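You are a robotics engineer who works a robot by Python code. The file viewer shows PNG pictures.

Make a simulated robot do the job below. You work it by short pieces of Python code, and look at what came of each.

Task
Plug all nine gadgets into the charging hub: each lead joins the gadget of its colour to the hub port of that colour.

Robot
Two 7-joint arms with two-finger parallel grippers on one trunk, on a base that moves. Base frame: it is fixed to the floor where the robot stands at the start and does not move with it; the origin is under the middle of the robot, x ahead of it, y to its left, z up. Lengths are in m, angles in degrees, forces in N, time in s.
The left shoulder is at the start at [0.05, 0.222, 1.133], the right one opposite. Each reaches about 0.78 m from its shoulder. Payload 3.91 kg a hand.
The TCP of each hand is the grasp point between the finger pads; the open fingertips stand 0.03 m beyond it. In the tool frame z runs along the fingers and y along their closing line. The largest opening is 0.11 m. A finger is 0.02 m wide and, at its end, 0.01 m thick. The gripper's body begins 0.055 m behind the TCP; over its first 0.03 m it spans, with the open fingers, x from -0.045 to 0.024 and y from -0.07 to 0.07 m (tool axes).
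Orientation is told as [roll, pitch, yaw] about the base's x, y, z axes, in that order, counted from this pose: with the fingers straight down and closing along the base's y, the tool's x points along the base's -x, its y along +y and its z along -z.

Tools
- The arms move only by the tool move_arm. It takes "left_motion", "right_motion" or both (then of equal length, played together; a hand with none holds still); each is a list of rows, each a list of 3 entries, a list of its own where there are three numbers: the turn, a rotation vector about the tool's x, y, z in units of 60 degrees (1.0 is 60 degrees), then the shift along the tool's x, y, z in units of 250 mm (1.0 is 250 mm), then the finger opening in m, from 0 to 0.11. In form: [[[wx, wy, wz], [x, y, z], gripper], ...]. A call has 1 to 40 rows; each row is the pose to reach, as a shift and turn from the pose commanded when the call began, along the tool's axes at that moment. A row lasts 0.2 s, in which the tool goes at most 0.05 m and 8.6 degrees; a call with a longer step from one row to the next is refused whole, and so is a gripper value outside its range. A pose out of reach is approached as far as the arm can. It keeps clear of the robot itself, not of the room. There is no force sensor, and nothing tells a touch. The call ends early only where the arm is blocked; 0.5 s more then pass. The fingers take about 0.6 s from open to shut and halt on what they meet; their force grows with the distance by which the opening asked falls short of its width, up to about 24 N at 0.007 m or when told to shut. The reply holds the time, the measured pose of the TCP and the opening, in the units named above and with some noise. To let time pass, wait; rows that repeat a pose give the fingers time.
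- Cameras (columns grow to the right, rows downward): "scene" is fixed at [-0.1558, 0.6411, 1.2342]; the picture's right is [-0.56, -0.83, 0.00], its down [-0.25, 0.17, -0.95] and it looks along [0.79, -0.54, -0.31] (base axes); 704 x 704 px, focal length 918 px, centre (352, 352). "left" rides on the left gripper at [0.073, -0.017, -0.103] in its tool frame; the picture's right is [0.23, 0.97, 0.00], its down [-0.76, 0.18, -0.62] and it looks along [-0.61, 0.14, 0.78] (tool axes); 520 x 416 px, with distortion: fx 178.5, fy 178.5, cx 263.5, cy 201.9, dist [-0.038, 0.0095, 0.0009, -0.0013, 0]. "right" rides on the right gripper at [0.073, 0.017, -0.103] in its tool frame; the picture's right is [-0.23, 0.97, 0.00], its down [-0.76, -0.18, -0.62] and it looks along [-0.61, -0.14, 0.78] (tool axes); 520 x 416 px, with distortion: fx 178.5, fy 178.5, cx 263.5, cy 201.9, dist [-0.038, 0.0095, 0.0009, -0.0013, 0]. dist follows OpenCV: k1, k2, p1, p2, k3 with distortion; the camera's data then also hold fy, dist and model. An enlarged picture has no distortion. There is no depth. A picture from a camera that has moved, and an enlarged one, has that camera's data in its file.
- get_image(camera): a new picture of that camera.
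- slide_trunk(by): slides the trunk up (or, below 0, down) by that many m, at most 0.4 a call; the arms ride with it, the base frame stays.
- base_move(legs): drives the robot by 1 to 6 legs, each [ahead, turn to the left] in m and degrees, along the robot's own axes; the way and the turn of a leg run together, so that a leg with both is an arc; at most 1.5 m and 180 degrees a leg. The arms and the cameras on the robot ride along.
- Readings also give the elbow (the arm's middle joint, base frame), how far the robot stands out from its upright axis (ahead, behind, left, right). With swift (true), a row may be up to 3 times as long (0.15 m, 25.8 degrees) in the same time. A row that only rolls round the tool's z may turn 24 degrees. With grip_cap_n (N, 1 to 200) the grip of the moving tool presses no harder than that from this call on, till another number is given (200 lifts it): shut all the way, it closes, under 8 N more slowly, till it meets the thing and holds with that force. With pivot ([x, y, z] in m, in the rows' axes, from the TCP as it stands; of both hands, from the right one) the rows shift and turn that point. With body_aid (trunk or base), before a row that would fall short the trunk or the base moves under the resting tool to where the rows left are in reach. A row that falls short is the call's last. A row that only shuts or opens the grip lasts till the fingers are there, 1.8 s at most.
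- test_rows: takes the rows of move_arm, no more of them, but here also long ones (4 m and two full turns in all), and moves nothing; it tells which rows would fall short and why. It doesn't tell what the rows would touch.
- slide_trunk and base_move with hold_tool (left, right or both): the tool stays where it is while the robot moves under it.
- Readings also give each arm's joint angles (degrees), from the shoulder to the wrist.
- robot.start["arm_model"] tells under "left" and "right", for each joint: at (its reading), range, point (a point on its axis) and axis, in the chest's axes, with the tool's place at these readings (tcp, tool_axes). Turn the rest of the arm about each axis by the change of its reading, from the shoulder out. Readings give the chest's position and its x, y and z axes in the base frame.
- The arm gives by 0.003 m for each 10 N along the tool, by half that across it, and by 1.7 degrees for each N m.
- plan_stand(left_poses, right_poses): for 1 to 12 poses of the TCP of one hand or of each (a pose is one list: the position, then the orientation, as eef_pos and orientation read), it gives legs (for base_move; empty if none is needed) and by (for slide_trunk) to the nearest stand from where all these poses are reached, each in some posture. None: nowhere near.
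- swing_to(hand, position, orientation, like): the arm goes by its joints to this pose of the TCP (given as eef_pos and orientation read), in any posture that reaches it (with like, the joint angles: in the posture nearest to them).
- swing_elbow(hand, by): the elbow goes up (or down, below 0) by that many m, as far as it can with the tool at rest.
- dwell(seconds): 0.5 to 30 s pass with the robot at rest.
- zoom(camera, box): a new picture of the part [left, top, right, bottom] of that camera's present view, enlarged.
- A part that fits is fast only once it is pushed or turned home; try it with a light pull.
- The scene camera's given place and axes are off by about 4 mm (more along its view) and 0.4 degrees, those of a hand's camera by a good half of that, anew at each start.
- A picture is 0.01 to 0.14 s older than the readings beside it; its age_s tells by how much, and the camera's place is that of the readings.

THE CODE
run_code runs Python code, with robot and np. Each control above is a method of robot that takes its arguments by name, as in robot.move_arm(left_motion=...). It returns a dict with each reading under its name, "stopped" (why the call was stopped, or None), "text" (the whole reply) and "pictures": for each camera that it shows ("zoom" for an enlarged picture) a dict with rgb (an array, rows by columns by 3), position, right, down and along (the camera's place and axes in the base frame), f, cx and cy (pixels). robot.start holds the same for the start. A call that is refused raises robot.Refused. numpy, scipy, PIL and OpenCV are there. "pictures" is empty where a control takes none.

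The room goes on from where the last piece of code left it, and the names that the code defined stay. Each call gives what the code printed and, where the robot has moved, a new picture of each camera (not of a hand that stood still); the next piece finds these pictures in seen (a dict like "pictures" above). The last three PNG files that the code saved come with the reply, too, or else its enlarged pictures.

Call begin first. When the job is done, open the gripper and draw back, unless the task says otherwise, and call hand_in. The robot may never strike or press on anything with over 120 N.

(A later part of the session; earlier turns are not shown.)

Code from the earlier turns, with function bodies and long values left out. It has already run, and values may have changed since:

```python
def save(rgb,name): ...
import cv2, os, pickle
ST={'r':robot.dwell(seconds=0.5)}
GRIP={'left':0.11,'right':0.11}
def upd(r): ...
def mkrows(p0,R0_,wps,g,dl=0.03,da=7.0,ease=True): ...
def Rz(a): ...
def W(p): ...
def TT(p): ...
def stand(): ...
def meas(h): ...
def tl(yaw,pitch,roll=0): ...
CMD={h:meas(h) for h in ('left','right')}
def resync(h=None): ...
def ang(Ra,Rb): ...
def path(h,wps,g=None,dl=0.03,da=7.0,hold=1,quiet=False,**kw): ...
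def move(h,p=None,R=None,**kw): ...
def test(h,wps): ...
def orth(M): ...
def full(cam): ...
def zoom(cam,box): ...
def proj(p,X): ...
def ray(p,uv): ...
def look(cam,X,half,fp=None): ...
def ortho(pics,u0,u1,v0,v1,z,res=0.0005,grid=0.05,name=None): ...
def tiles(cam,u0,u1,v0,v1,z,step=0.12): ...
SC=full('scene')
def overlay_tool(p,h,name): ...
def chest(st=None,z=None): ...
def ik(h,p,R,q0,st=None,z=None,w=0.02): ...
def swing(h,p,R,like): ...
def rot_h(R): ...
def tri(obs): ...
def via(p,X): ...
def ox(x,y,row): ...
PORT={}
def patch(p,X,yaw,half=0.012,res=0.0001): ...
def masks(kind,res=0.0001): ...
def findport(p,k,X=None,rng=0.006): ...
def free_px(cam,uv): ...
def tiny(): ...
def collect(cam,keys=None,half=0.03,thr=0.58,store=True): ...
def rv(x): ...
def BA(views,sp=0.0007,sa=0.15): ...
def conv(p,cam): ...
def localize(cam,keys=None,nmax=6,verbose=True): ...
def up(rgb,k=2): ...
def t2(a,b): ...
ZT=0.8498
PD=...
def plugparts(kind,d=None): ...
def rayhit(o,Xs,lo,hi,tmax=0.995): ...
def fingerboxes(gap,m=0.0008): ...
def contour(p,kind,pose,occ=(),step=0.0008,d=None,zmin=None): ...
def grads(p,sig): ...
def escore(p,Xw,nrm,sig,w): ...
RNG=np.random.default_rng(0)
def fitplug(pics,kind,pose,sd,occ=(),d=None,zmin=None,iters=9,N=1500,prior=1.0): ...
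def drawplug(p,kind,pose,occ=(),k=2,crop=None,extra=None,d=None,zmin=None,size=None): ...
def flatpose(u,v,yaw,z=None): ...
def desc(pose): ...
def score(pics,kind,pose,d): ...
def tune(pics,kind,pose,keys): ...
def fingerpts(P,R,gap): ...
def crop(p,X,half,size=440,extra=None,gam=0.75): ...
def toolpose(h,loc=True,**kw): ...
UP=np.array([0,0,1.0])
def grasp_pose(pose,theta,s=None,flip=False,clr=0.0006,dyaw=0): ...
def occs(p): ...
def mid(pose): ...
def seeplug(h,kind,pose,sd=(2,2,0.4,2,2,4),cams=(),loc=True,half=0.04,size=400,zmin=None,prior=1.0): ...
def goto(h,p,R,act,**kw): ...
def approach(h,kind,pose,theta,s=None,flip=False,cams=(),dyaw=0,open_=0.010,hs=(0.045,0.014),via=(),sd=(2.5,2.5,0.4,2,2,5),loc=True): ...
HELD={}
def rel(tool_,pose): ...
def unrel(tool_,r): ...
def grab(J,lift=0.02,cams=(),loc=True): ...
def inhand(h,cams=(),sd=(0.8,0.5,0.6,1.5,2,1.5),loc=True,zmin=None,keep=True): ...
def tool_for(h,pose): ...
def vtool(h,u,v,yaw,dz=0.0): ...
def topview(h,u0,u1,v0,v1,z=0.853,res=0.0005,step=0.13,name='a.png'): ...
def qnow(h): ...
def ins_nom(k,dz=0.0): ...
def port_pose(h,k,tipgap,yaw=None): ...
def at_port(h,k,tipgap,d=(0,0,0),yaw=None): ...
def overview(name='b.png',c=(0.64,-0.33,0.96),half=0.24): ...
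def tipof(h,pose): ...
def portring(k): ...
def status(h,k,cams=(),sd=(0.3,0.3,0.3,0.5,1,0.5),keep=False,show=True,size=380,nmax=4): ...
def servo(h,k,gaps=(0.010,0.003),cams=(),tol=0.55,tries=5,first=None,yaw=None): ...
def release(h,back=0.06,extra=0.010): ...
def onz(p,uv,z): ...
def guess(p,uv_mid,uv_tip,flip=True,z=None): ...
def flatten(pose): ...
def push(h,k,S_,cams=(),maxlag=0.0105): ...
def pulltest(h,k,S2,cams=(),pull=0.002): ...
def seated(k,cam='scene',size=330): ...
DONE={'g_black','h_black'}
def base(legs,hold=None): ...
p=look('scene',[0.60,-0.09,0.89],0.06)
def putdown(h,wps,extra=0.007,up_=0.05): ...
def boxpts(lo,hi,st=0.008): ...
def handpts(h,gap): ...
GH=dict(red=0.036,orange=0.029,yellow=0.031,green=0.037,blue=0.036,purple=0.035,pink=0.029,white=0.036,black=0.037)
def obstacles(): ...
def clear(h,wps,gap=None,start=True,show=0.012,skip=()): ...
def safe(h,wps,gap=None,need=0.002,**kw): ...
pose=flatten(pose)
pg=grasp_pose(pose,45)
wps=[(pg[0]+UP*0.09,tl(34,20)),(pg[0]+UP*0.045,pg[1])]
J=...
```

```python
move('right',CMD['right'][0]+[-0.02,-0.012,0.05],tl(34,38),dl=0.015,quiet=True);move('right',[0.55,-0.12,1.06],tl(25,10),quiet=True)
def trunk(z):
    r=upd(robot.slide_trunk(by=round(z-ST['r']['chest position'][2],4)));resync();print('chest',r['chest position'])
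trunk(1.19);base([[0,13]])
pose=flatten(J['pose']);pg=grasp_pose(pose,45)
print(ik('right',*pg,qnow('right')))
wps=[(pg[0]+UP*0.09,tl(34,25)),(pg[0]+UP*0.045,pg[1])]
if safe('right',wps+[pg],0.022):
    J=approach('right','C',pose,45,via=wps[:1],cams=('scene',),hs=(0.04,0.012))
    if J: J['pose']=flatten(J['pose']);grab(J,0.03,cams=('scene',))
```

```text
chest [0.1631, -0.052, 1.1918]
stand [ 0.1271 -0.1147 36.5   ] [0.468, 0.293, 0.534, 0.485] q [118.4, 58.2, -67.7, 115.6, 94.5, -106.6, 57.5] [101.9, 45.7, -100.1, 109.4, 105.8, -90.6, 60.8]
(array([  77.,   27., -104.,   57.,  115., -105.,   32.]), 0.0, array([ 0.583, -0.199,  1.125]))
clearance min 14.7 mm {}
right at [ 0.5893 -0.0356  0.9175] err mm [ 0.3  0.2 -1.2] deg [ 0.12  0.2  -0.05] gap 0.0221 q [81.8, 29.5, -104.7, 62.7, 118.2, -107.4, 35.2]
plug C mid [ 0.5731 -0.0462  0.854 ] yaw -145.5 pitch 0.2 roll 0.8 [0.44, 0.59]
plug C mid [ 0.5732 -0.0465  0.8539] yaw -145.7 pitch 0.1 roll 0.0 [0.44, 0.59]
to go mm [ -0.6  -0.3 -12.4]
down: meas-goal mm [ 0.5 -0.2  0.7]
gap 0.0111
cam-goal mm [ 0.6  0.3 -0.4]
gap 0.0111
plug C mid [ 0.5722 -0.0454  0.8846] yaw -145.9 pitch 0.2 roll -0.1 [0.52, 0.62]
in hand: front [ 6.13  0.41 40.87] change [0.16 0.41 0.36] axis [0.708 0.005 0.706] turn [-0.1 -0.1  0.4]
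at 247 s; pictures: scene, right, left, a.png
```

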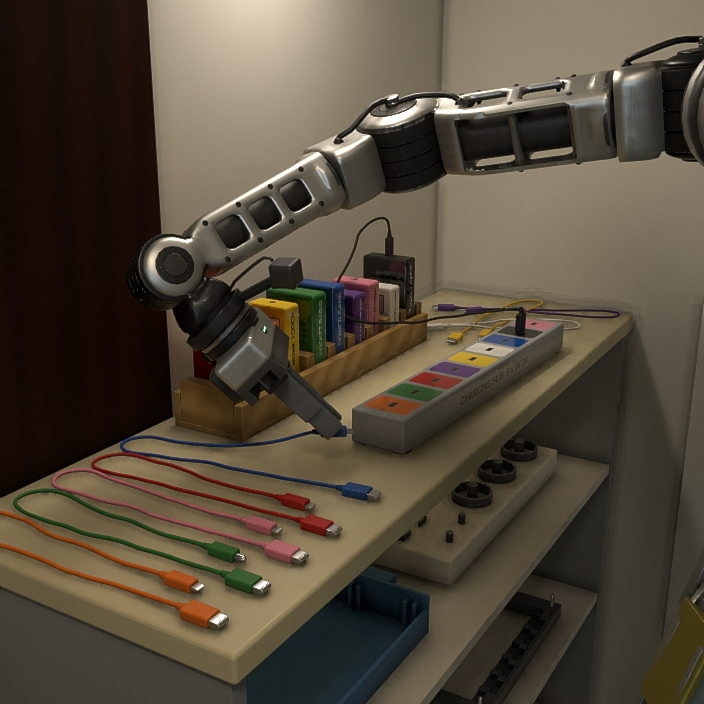

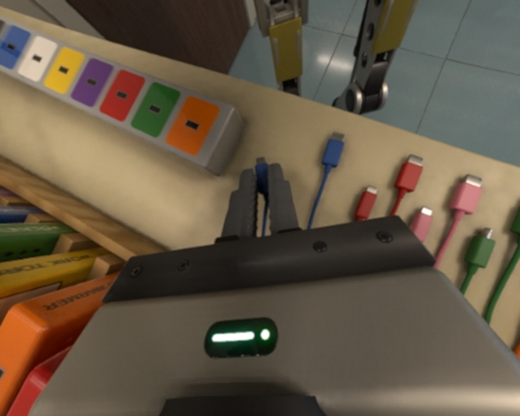

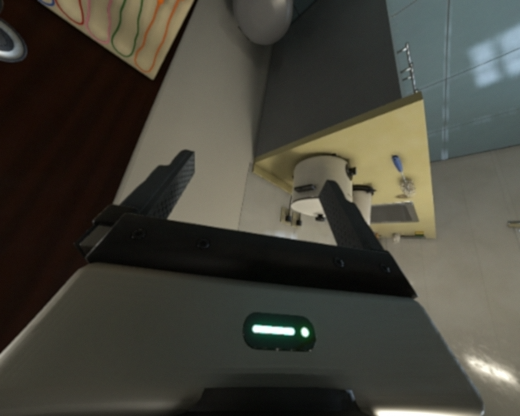

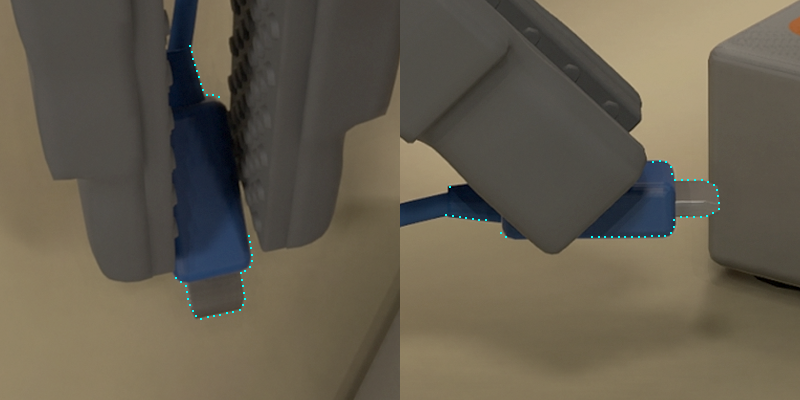

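```python
wps=[([0.56,-0.06,1.03],tl(30,35)),([0.58,-0.16,1.08],tl(15,-10)),([0.63,-0.25,1.07],tl(0,-42)),at_port('right','g_blue',0.025)]
if safe('right',wps):
    path('right',wps,dl=0.02,da=5,hold=3)
    pose,act=inhand('right',('scene',),sd=(0.7,0.4,0.7,1.5,2.5,1.5));overview(c=(0.64,-0.18,0.96),half=0.24);
```

```text
right hand would fall short: row 3 (row 3: joint 4 at its end (1 is at the shoulder); short by 0.025 m and 9.0 degrees; another posture of the arm reaches the last pose; with body_aid the robot looks for a place from which the rows are in reach)
clearance min 17.4 mm {}
at 247 s; pictures: scene
```

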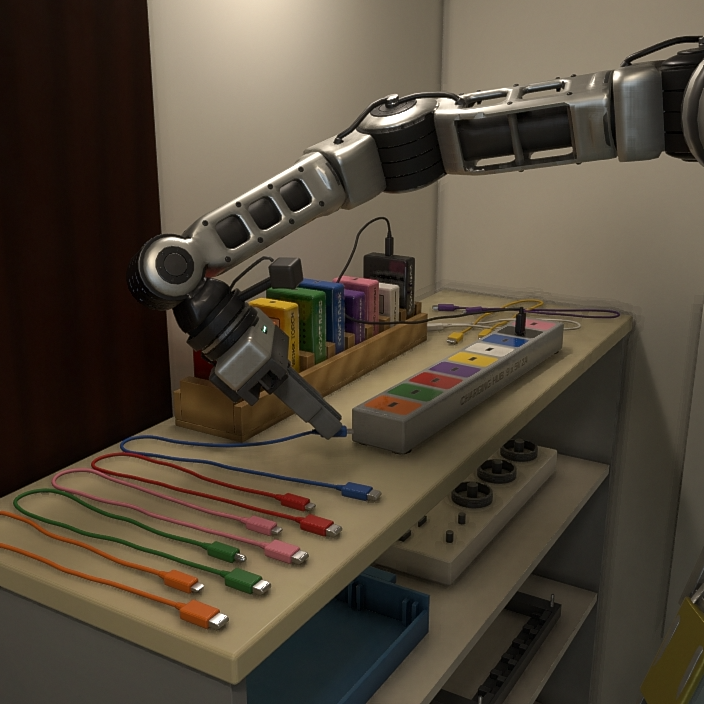

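```python
wps=[([0.56,-0.05,1.02],tl(32,38)),([0.59,-0.07,1.07],tl(25,10))]
if safe('right',wps):
    path('right',wps,dl=0.02,da=5,hold=1,quiet=True);base([[0,-20]])
    wps=[([0.645,-0.25,1.07],tl(0,-40)),at_port('right','g_blue',0.025)]
    if safe('right',wps):
        path('right',wps,dl=0.02,da=5,hold=3)
        pose,act=inhand('right',('scene',),sd=(0.7,0.4,0.7,1.5,2.5,1.5));overview(c=(0.64,-0.18,0.96),half=0.24);
```

```text
clearance min 18.8 mm {}
stand [ 0.1256 -0.1152 16.7   ] [0.485, 0.293, 0.534, 0.519] q [118.4, 58.2, -67.7, 115.6, 94.4, -106.6, 57.4] [106.4, 54.8, -98.6, 105.1, 109.2, -97.2, 62.2]
clearance min 36.6 mm {}
right at [ 0.7049 -0.2526  1.036 ] err mm [-0.7  1.4 -1.6] deg [ 0.09 -0.15  0.33] gap 0.0111 q [99.8, 63.3, -105.7, 117.7, 45.7, -69.6, 80.7]
plug C mid [ 0.7296 -0.2519  1.0165] yaw -169.5 pitch 89.3 roll 9.3 [0.62, 0.61]
in hand: front [ 6.24  0.41 40.65] change [ 0.11  0.01 -0.22] axis [0.717 0.002 0.697] turn [-0.1  0.8 -0.4]
at 255 s; pictures: scene, right, left, a.png, b.png
```

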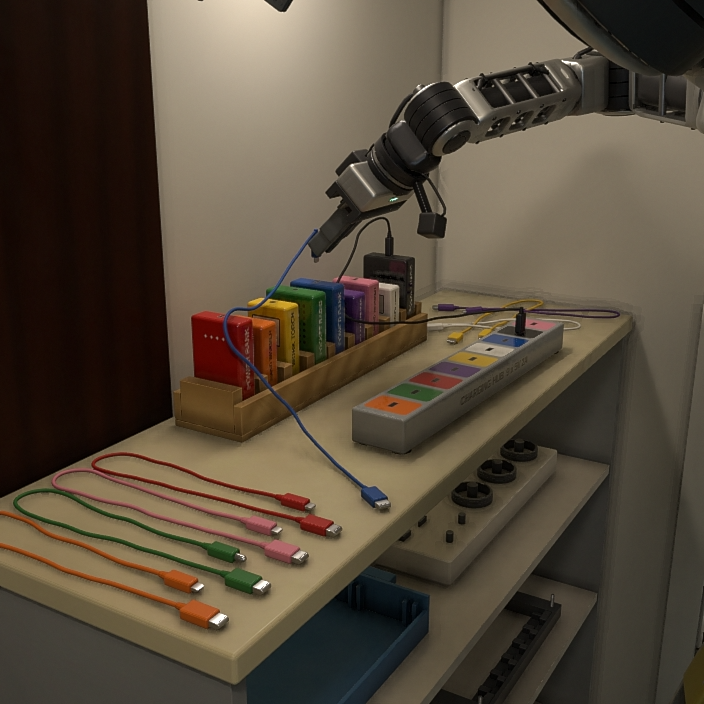

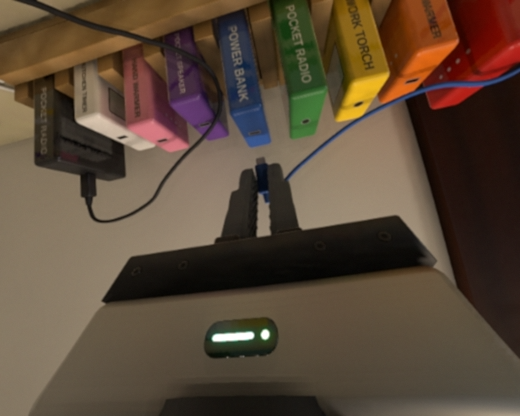

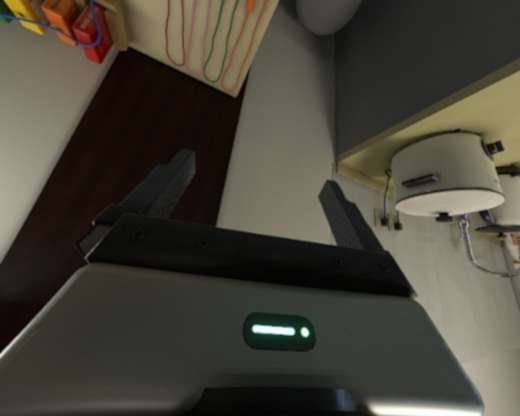

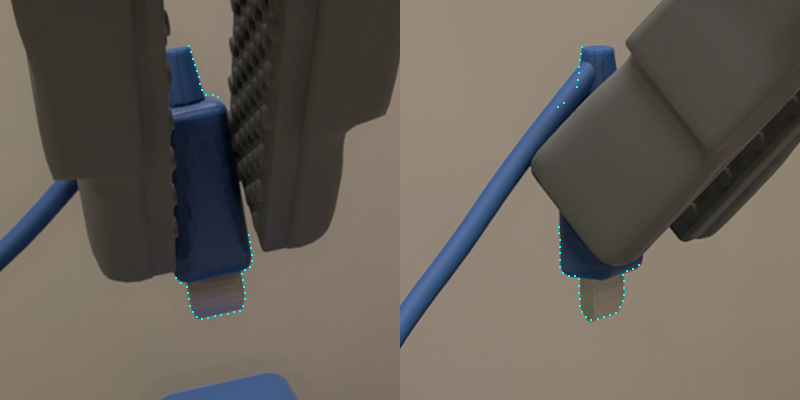

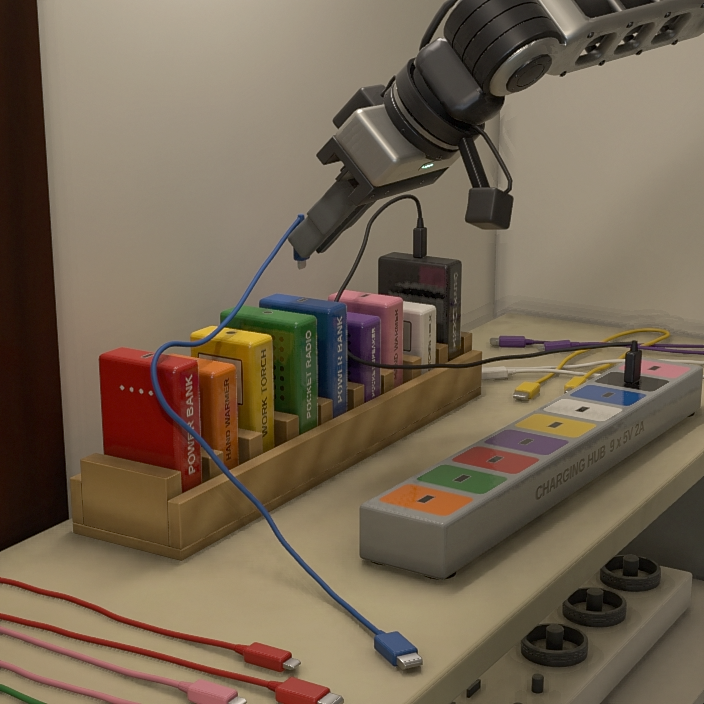

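```python
def insert(h,k,cams=('scene',),first=None,gaps=(0.010,0.003),back=0.05,yaw=None):
    S_=servo(h,k,gaps,cams,first=first,yaw=yaw)
    if not S_: return False
    if np.abs((tipof(h,S_[0])-PORT[k])[:2]).max()>0.0008: print('NOT CENTRED');return False
    im0=ST['im'];S2=push(h,k,S_,cams)
    if not S2: return False
    fr=S2[0][0][2]-PORT[k][2]
    if fr>0.0002: print('NOT HOME');ST['S2']=S2;return False
    im1=ST['im'];pulltest(h,k,S2,cams,0.002);im2=ST['im']
    release(h,back);DONE.add(k)
    row=[seated(k,c) for c in (h,)+tuple(cams)]
    rs=lambda im:cv2.resize(im,None,fx=300/im.shape[0],fy=300/im.shape[0],interpolation=cv2.INTER_AREA)
    save(np.vstack([np.hstack([rs(im0),rs(im1)]),np.hstack([rs(im2),rs(np.hstack(row))])]),'a.png');return True
ok=insert('right','g_blue',first=(pose,act));print(ok)
```

```text
tip-port [-0.25 -1.3  10.69] front [-0.22 -1.31 17.39] rot [ 0.1  0.3 -0.2] fit moved [ 0. -0. -0.] [0.6, 0.62]
tip-port [ 0.34 -0.33  3.4 ] front [ 0.34 -0.29 10.1 ] rot [-0.3 -0.  -0.1] fit moved [ 0.1 -0.   0. ] [0.58, 0.65]
tip-port [ 0.16 -0.32 -1.6 ] front [ 0.13 -0.31  5.1 ] rot [-0.1 -0.3  0. ] fit moved [ 0.1 -0.  -0.1] [0.61, 0.67]
  lag 2.8 front 5.10
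tip-port [ 0.13 -0.09 -2.91] front [ 0.08 -0.08  3.79] rot [-0.1 -0.5  0. ] fit moved [ 0.1  0.  -0.1] [0.63, 0.67]
  lag 5.9 front 3.79
tip-port [ 0.22  0.08 -7.15] front [ 0.15  0.08 -0.45] rot [-0.  -0.6 -0. ] fit moved [ 0.1  0.  -0.2] [0.62, 0.59]
  lag 6.2 front -0.45
tip-port [ 0.27  0.16 -7.16] front [ 0.16  0.16 -0.46] rot [ 0.  -1.  -0.1] fit moved [ 0.1  0.  -0.2] [0.63, 0.58]
  lag 7.6 front -0.46
tip-port [-0.04  0.03 -7.03] front [-0.01  0.04 -0.33] rot [-0.1  0.3 -0.1] fit moved [ 0.   0.  -0.1] [0.6, 0.6]
pull: plug rose 0.13, lag -1.5
True
at 268 s; pictures: scene, right, a.png
```

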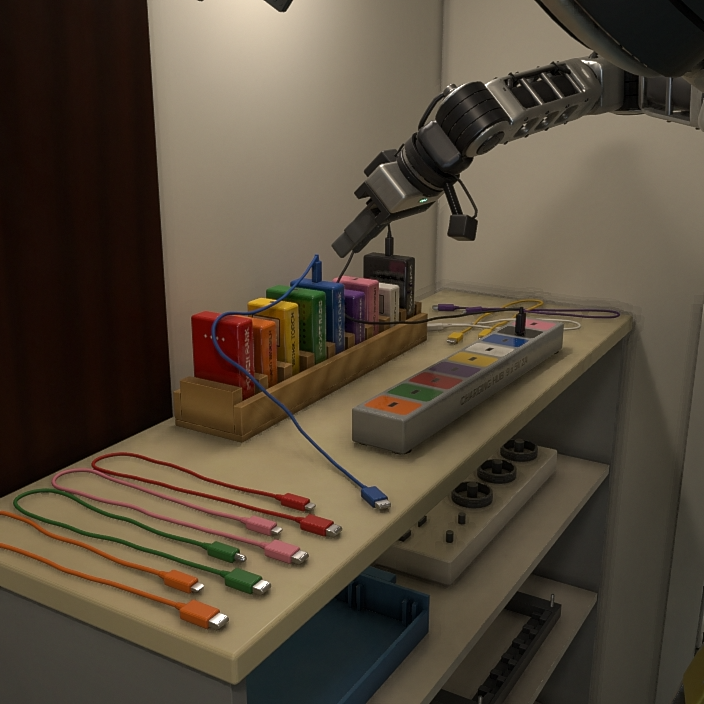

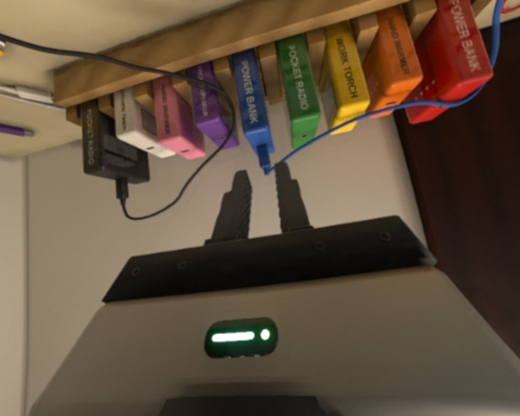

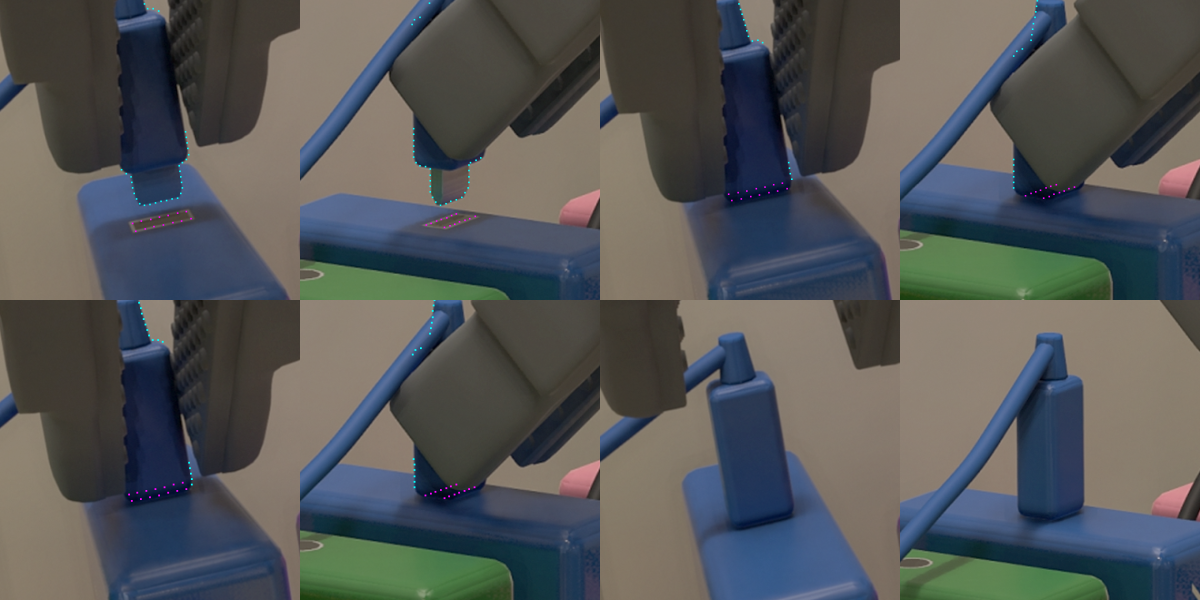

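```python
move('right',[0.56,-0.22,1.13],tl(0,-10),quiet=True);base([[0,18]])
move('right',[0.50,0.0,1.06],tl(0,5),g=0.05)
g=onz(SC if False else full('scene'),(375,496),ZT+0.006);print(g)
localize('right');p=look('right',g,0.07);ps=look('scene',g,0.06);save(np.hstack([p['rgb'][::-1,::-1],cv2.resize(ps['rgb'],(417,417))]),'a.png')
```

```text
stand [ 0.1304 -0.1144 34.8   ] [0.421, 0.293, 0.535, 0.523] q [118.1, 58.4, -67.7, 116.0, 94.3, -106.4, 57.6] [114.5, 57.4, -93.0, 120.5, 100.4, -96.7, 79.3]
right at [ 0.4999 -0.0007  1.0604] err mm [-0.1 -0.7  0.4] deg [-0.  -0.3 -0.1] gap 0.05 q [104.8, 39.9, -96.5, 114.2, 106.1, -86.9, 108.2]
[0.4961 0.0031 0.8558]
loc right [ 0.3 -0.6 -0.7] [ 0.07 -0.   -0.05] {'h_orange': 0.04, 'h_green': 0.03, 'h_red': 0.02, 'h_purple': 0.03, 'h_yellow': 0.01}
at 273 s; pictures: scene, right, left, a.png
```

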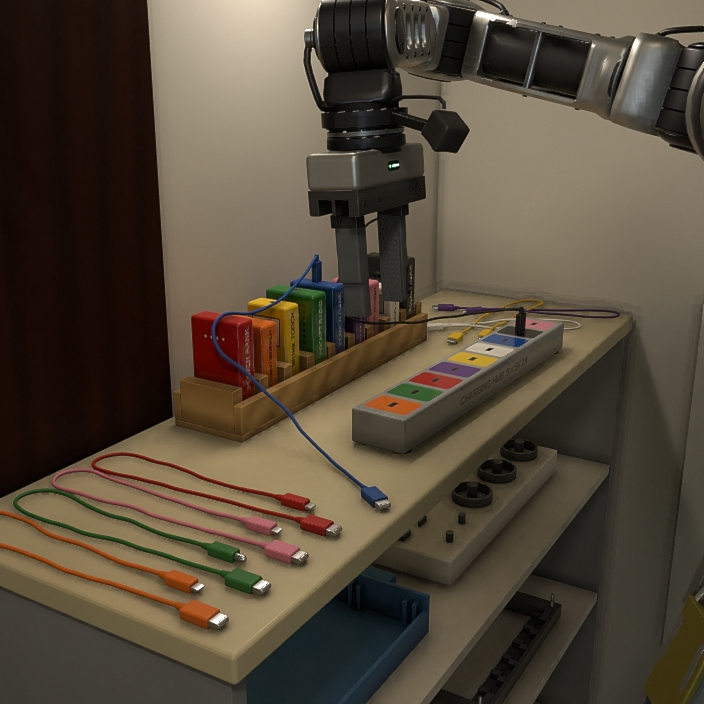

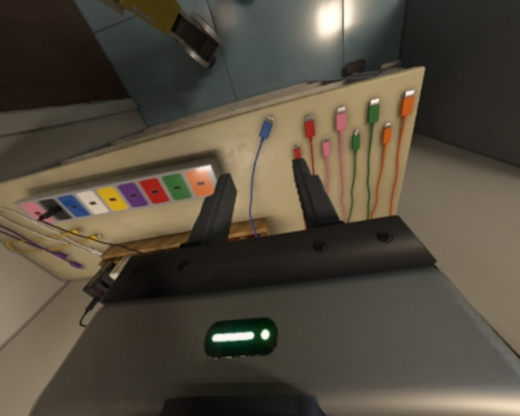

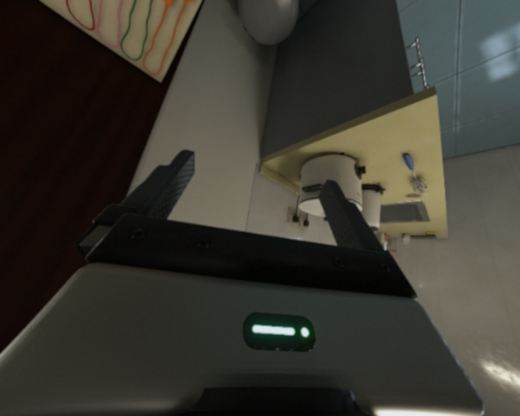

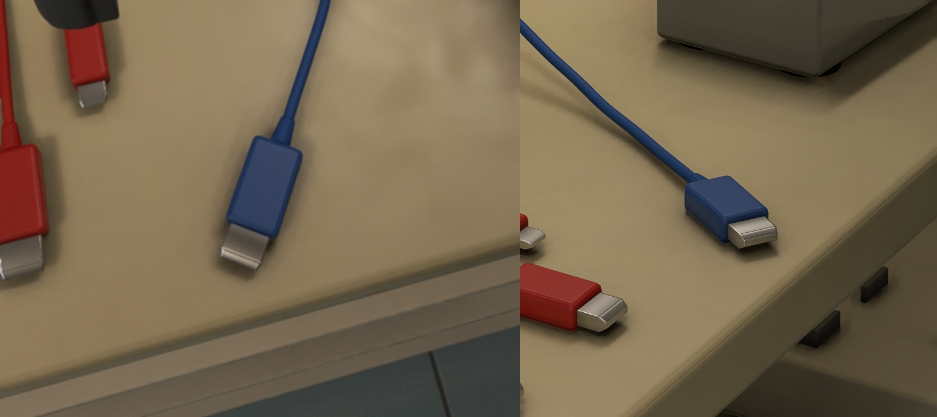

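```python
def yawof(pose): return np.degrees(np.arctan2(pose[1][1,0],pose[1][0,0]))
pose,act=seeplug('right','A',guess(p,(265,187),(240,260)),(2,2,0.5,3,3,5),cams=('scene',),loc=False)
pose=flatten(pose);pg=grasp_pose(pose,45,dyaw=5)
wps=[(pg[0]+[-0.02,0,0.10],tl(yawof(pose)-175,25)),(pg[0]+UP*0.045,pg[1])]
J=None
if safe('right',wps+[pg],0.028):
    J=approach('right','A',pose,45,dyaw=5,via=wps[:1],cams=('scene',),hs=(0.045,0.025,0.011),open_=0.012)
```

```text
plug A mid [0.4977 0.0016 0.854 ] yaw 147.7 pitch 0.0 roll -1.1 [0.46, 0.6]
clearance min 17.2 mm {}
right at [ 0.5148 -0.0064  0.9222] err mm [ 0.3  1.1 -1.5] deg [ 0.19 -0.1  -0.23] gap 0.028 q [74.9, 52.0, -95.9, 97.8, 125.4, -64.2, 92.4]
plug A mid [ 0.4986 -0.0002  0.8529] yaw 147.6 pitch -0.2 roll 0.8 [0.4, 0.56]
plug A mid [0.4982 0.0008 0.8534] yaw 147.6 pitch -0.2 roll 1.1 [0.43, 0.54]
plug A mid [0.4974 0.0016 0.8539] yaw 147.5 pitch -0.5 roll 1.0 [0.44, 0.52]
to go mm [  0.9   0.2 -13.1]
at 277 s; pictures: scene, right, a.png
```

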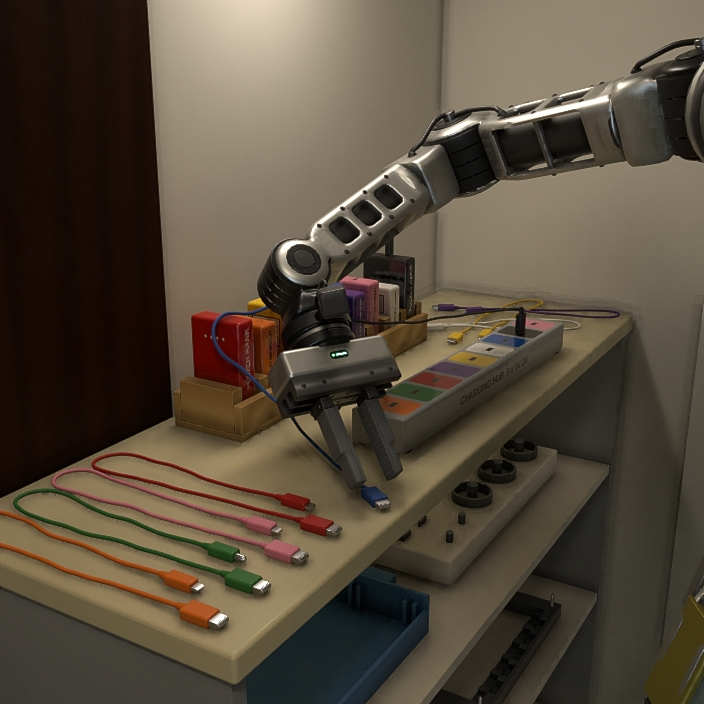

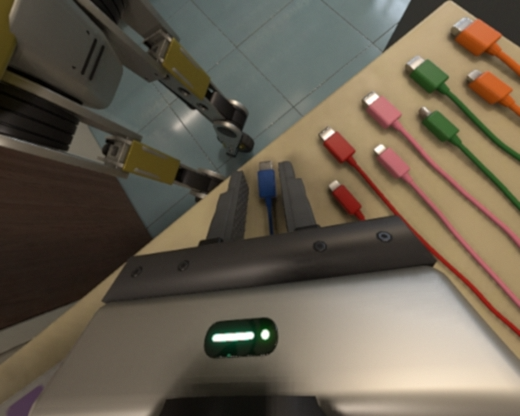

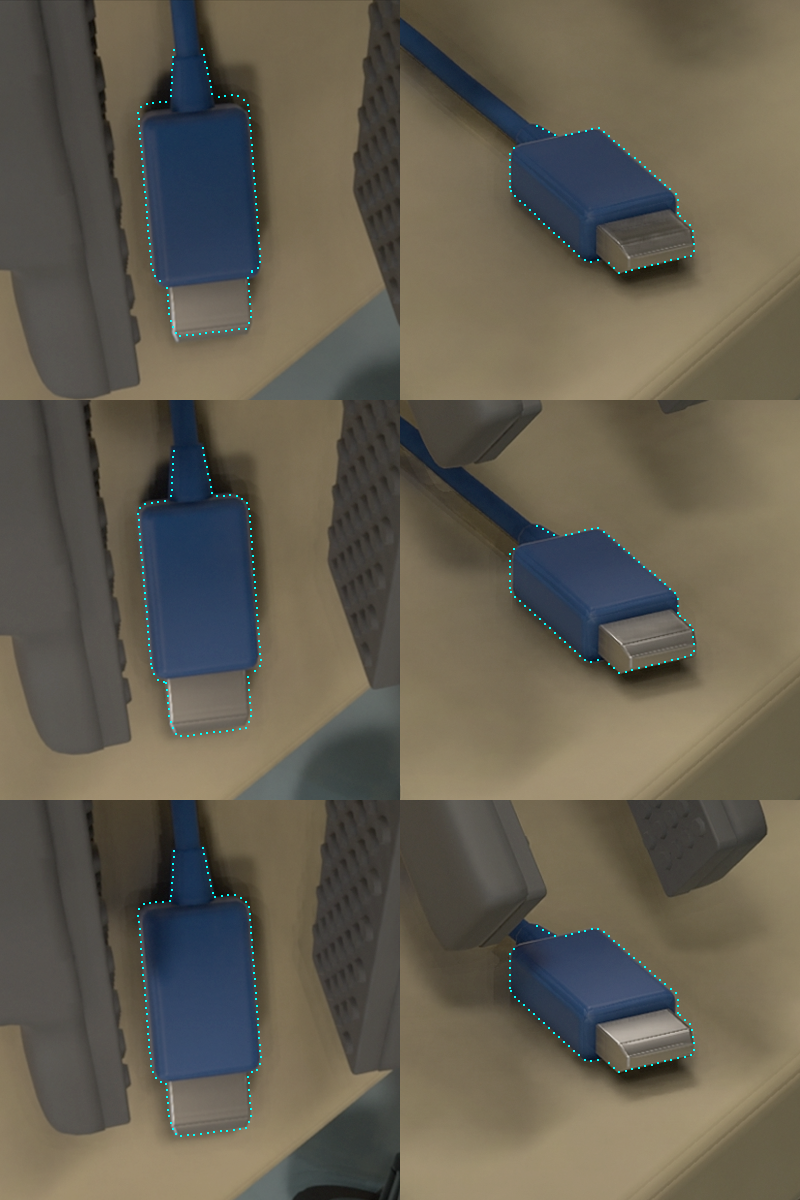

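```python
J['pose']=flatten(J['pose']);grab(J,0.03,cams=())
wps=[([0.53,-0.02,1.02],tl(-20,35)),([0.56,-0.05,1.12],tl(5,10))]
if safe('right',wps): path('right',wps,dl=0.02,da=5,hold=2)
overview(c=(0.64,-0.15,0.98),half=0.24);
```

```text
down: meas-goal mm [ 0.4 -0.2 -0.2]
gap 0.0146
cam-goal mm [ 2.3 -1.1 -1.4]
gap 0.0146
plug A mid [0.4976 0.0016 0.8829] yaw 152.6 pitch 0.7 roll -0.1 [0.43]
in hand: front [ 7.03  0.26 41.21] change [-0.83  0.26  0.13] axis [0.701 0.002 0.713] turn [ 0.2 -0.5  0.3]
clearance min 41.6 mm {}
right at [ 0.5596 -0.0505  1.1214] err mm [-0.4 -0.5  1.4] deg [-0.17 -0.32 -0.07] gap 0.0146 q [106.9, 49.7, -89.5, 105.6, 114.1, -100.4, 88.9]
at 284 s; pictures: scene, right, a.png, b.png
```

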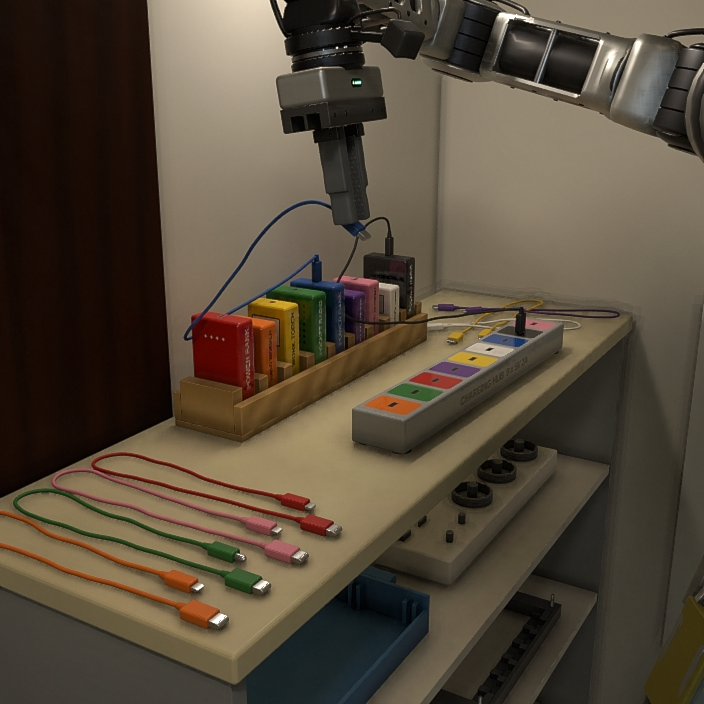

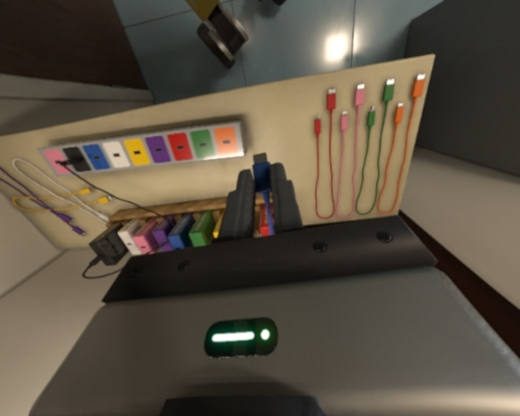

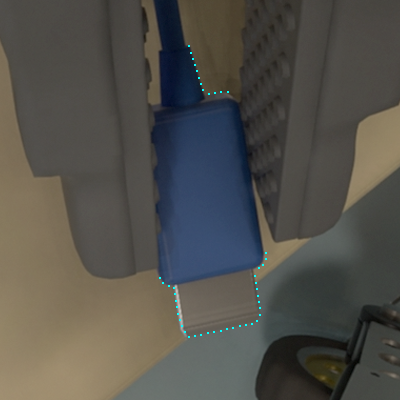

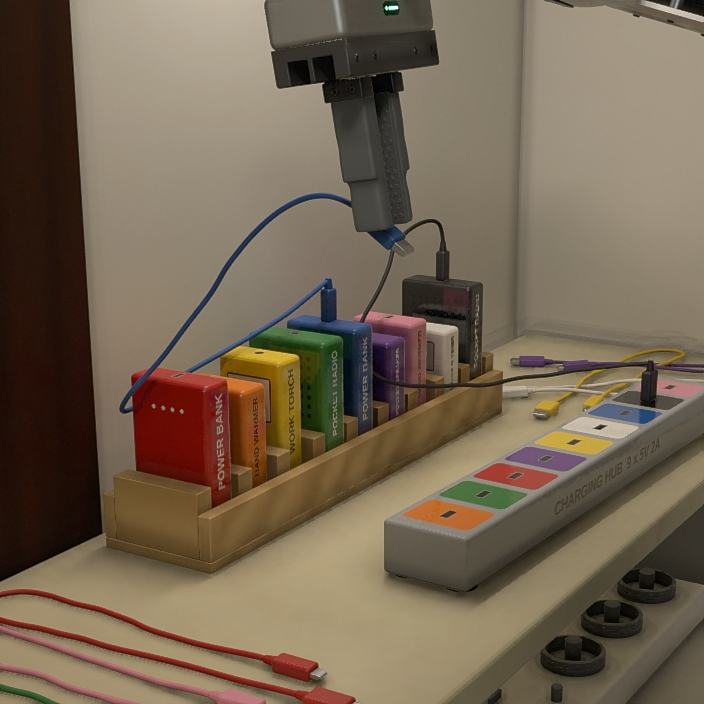

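```python
wps=[([0.62,-0.03,1.20],tl(5,0)),([0.62,-0.05,1.27],tl(5,-15))]
if safe('right',wps): path('right',wps,dl=0.015,da=5,hold=2)
overview(c=(0.66,-0.15,1.06),half=0.24);
```

```text
clearance min 129.3 mm {}
right at [ 0.6199 -0.0511  1.2696] err mm [-0.1 -1.1 -0.4] deg [-0.29 -0.03 -0.08] gap 0.0145 q [133.0, 42.3, -99.0, 92.4, 107.4, -106.4, 78.3]
at 287 s; pictures: scene, right, b.png
```

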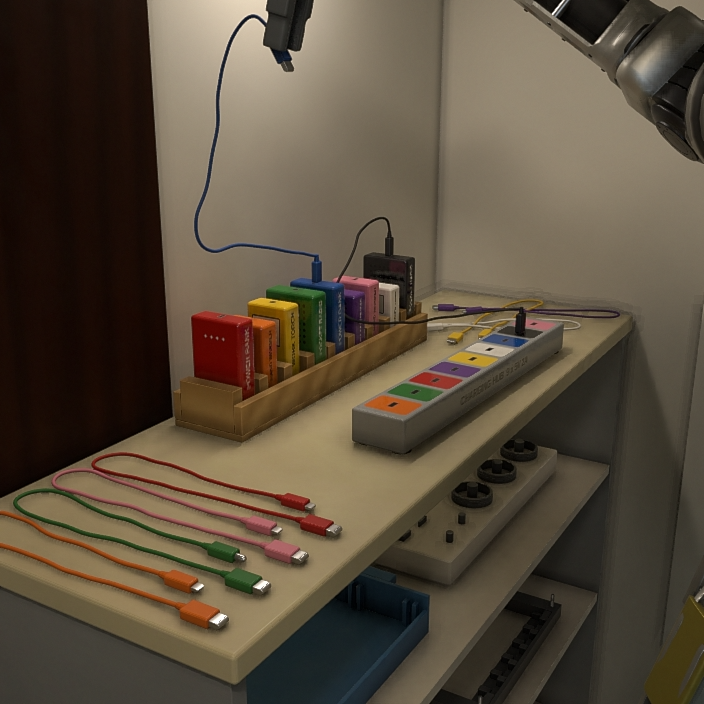

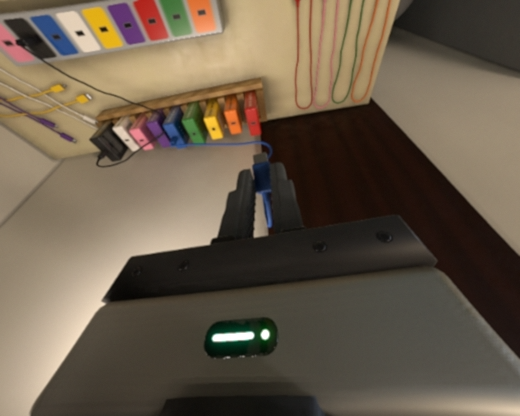

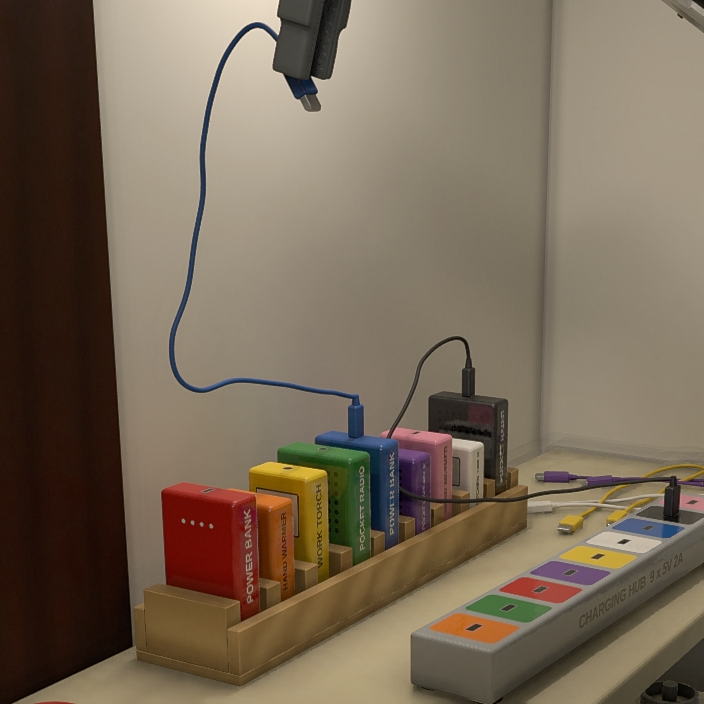

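```python
wps=[([0.53,-0.04,1.25],tl(25,-10))]
if safe('right',wps):
    path('right',wps,dl=0.015,da=5,hold=1,quiet=True);base([[0,-37]])
    wps=[([0.50,-0.42,1.13],tl(0,-25)),([0.50,-0.46,1.0],tl(0,-42)),at_port('right','h_blue',0.045)]
    if safe('right',wps):
        path('right',wps,dl=0.015,da=5,hold=3)
overview();
```

```text
clearance min 160.4 mm {}
stand [ 0.1271 -0.1168 -1.3   ] [0.419, 0.293, 0.535, 0.471] q [118.1, 58.4, -67.6, 116.0, 94.3, -106.5, 57.6] [132.6, 42.9, -93.4, 106.3, 117.9, -103.1, 75.3]
clearance min 35.4 mm {}
right at [ 0.5205 -0.4035  0.9785] err mm [ 0.9 -0.   0.8] deg [-0.05  0.03  0.09] gap 0.0146 q [91.8, 80.8, -114.6, 139.7, 26.8, -59.6, 79.7]
at 298 s; pictures: scene, right, left, b.png
```

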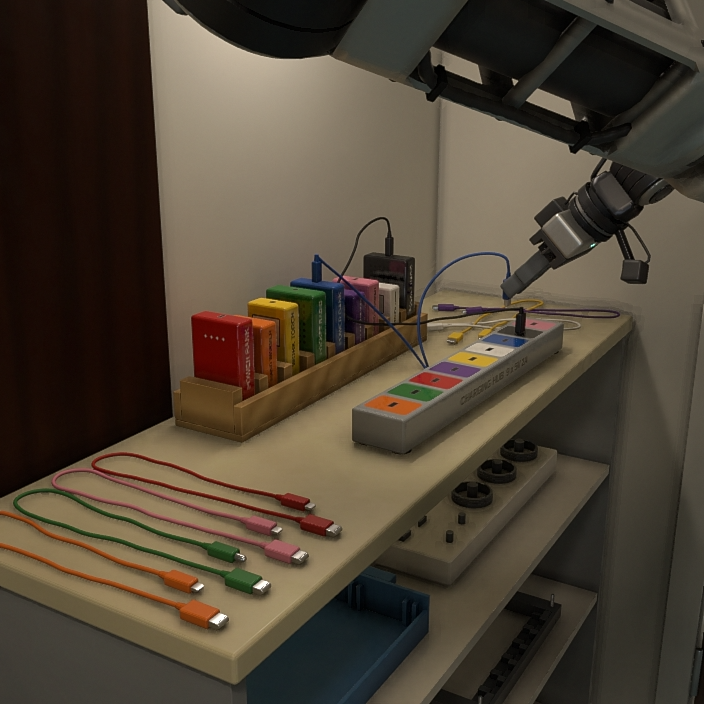

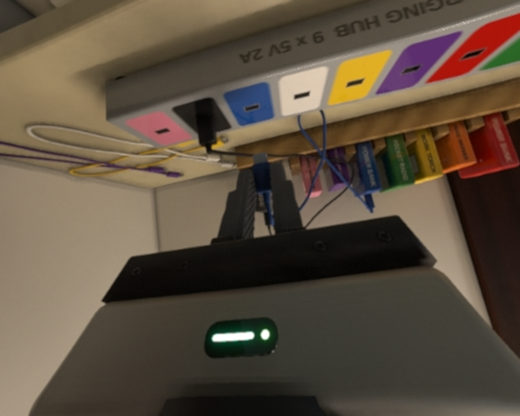

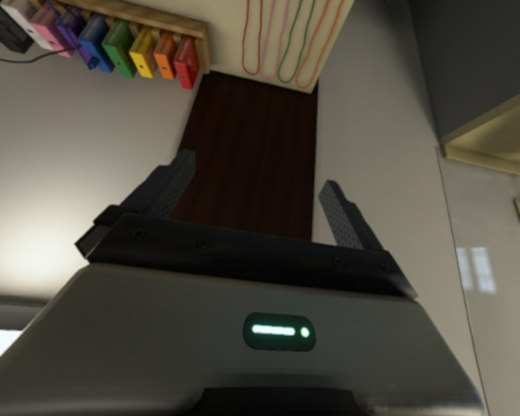

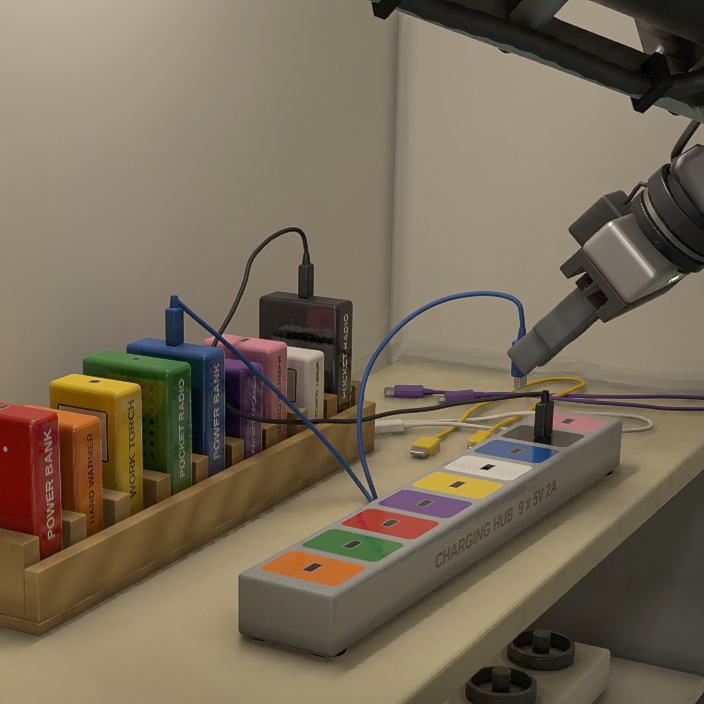

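```python
f0=inhand('right',('scene',),sd=(1.0,0.4,1.0,1.5,2.5,1.5));im=ST['im']
ok=insert('right','h_blue',first=f0);print(ok)
if ok: move('right',[0.50,-0.42,1.08],tl(0,-30),quiet=True)
overview();
```

```text
plug A mid [ 0.5433 -0.404   0.9569] yaw 152.3 pitch 88.7 roll -26.1 [0.48, 0.59]
in hand: front [ 7.51  0.54 40.56] change [ 0.48  0.28 -0.64] axis [0.715 0.012 0.699] turn [-0.6  1.1  0.2]
tip-port [-0.28  0.53  7.29] front [-0.23  0.54 16.29] rot [-0.   0.3 -0.2] fit moved [0. 0. 0.] [0.48, 0.55]
tip-port [-1.39 -0.1   4.38] front [-1.35 -0.09 13.38] rot [-0.1  0.3 -0.2] fit moved [0.1 0.  0. ] [0.47, 0.54]
tip-port [ 0.04 -0.47  4.28] front [ 0.08 -0.45 13.28] rot [-0.2  0.2 -0.2] fit moved [ 0.1 -0.   0. ] [0.45, 0.55]
tip-port [ 0.01 -0.12 -2.7 ] front [ 0.03 -0.1   6.3 ] rot [-0.2  0.1 -0.2] fit moved [ 0.1 -0.1 -0. ] [0.46, 0.61]
  lag 1.7 front 6.30
tip-port [-0.06 -0.02 -4.55] front [-0.09  0.01  4.45] rot [-0.2 -0.2 -0.3] fit moved [ 0. -0. -0.] [0.49, 0.65]
  lag 4.2 front 4.45
tip-port [ 0.08  0.28 -9.22] front [ 0.01  0.27 -0.22] rot [ 0.  -0.4 -0.2] fit moved [ 0.1  0.  -0.1] [0.5, 0.68]
  lag 4.1 front -0.22
tip-port [ 0.12  0.24 -9.38] front [-0.01  0.26 -0.38] rot [-0.2 -0.9 -0.3] fit moved [ 0.  -0.  -0.1] [0.51, 0.68]
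  lag 6.8 front -0.38
tip-port [-0.02  0.32 -9.26] front [ 0.09  0.31 -0.26] rot [ 0.1  0.7 -0.4] fit moved [ 0.  0. -0.] [0.51, 0.68]
pull: plug rose 0.12, lag -1.2
time_s: 313.0
left_eef_pos: [0.4329, 0.3233, 1.2879]
left_orientation: [-0.1, -34.9, 22.7]
left_finger_gap: 0.11
left_joint angles: [117.6, 58.9, -67.8, 116.9, 94.0, -105.9, 57.9]
left_elbow: [0.1651, 0.4532, 1.2843]
right_eef_pos: [0.6074, -0.1693, 0.9543]
right_orientation: [-1.1, -45.9, 22.9]
right_finger_gap: 0.0261
right_joint angles: [82.2, 83.2, -115.2, 143.9, 12.9, -61.1, 86.3]
right_elbow: [0.4563, -0.489, 1.1813]
right hand out of reach, approached as far as the arm can: row 3 (row 3: joint 4 at its end (1 is at the shoulder); short by 0.003 m and 0.0 degrees)
right joints allow a turn about the tool's z of: [80.0, -260.0]
trunk travel left (down, up): [-0.441, 0.041]
robot x, y, heading: [0.1636, -0.055, 22.7]
stands out: [0.419, 0.293, 0.536, 0.578]
chest position: [0.1631, -0.0529, 1.1992]
chest axes: [[0.9231, 0.3845, 0.0001], [-0.3845, 0.9231, 0.0], [-0.0001, 0.0, 1.0]]
True
time_s: 313.6
left_eef_pos: [0.4329, 0.3233, 1.2879]
left_orientation: [-0.1, -34.9, 22.6]
left_finger_gap: 0.11
left_joint angles: [117.6, 58.9, -67.8, 116.9, 94.0, -105.9, 57.9]
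left_elbow: [0.1651, 0.4532, 1.2843]
right_eef_pos: [0.6121, -0.1686, 0.9613]
right_orientation: [-1.0, -44.4, 23.4]
right_finger_gap: 0.0261
right_joint angles: [84.2, 83.9, -113.7, 143.8, 18.7, -60.5, 82.5]
right_elbow: [0.4521, -0.4907, 1.1839]
right hand out of reach, approached as far as the arm can: row 1 (row 1: joint 4 at its end (1 is at the shoulder); short by 0.017 m and 2.0 degrees)
right joints allow a turn about the tool's z of: [90.0, -260.0]
trunk travel left (down, up): [-0.441, 0.041]
robot x, y, heading: [0.1636, -0.055, 22.7]
stands out: [0.419, 0.293, 0.536, 0.578]
chest position: [0.1631, -0.0529, 1.1992]
chest axes: [[0.9232, 0.3844, 0.0], [-0.3844, 0.9232, 0.0], [0.0, 0.0, 1.0]]
at 314 s; pictures: scene, right, a.png, b.png
```

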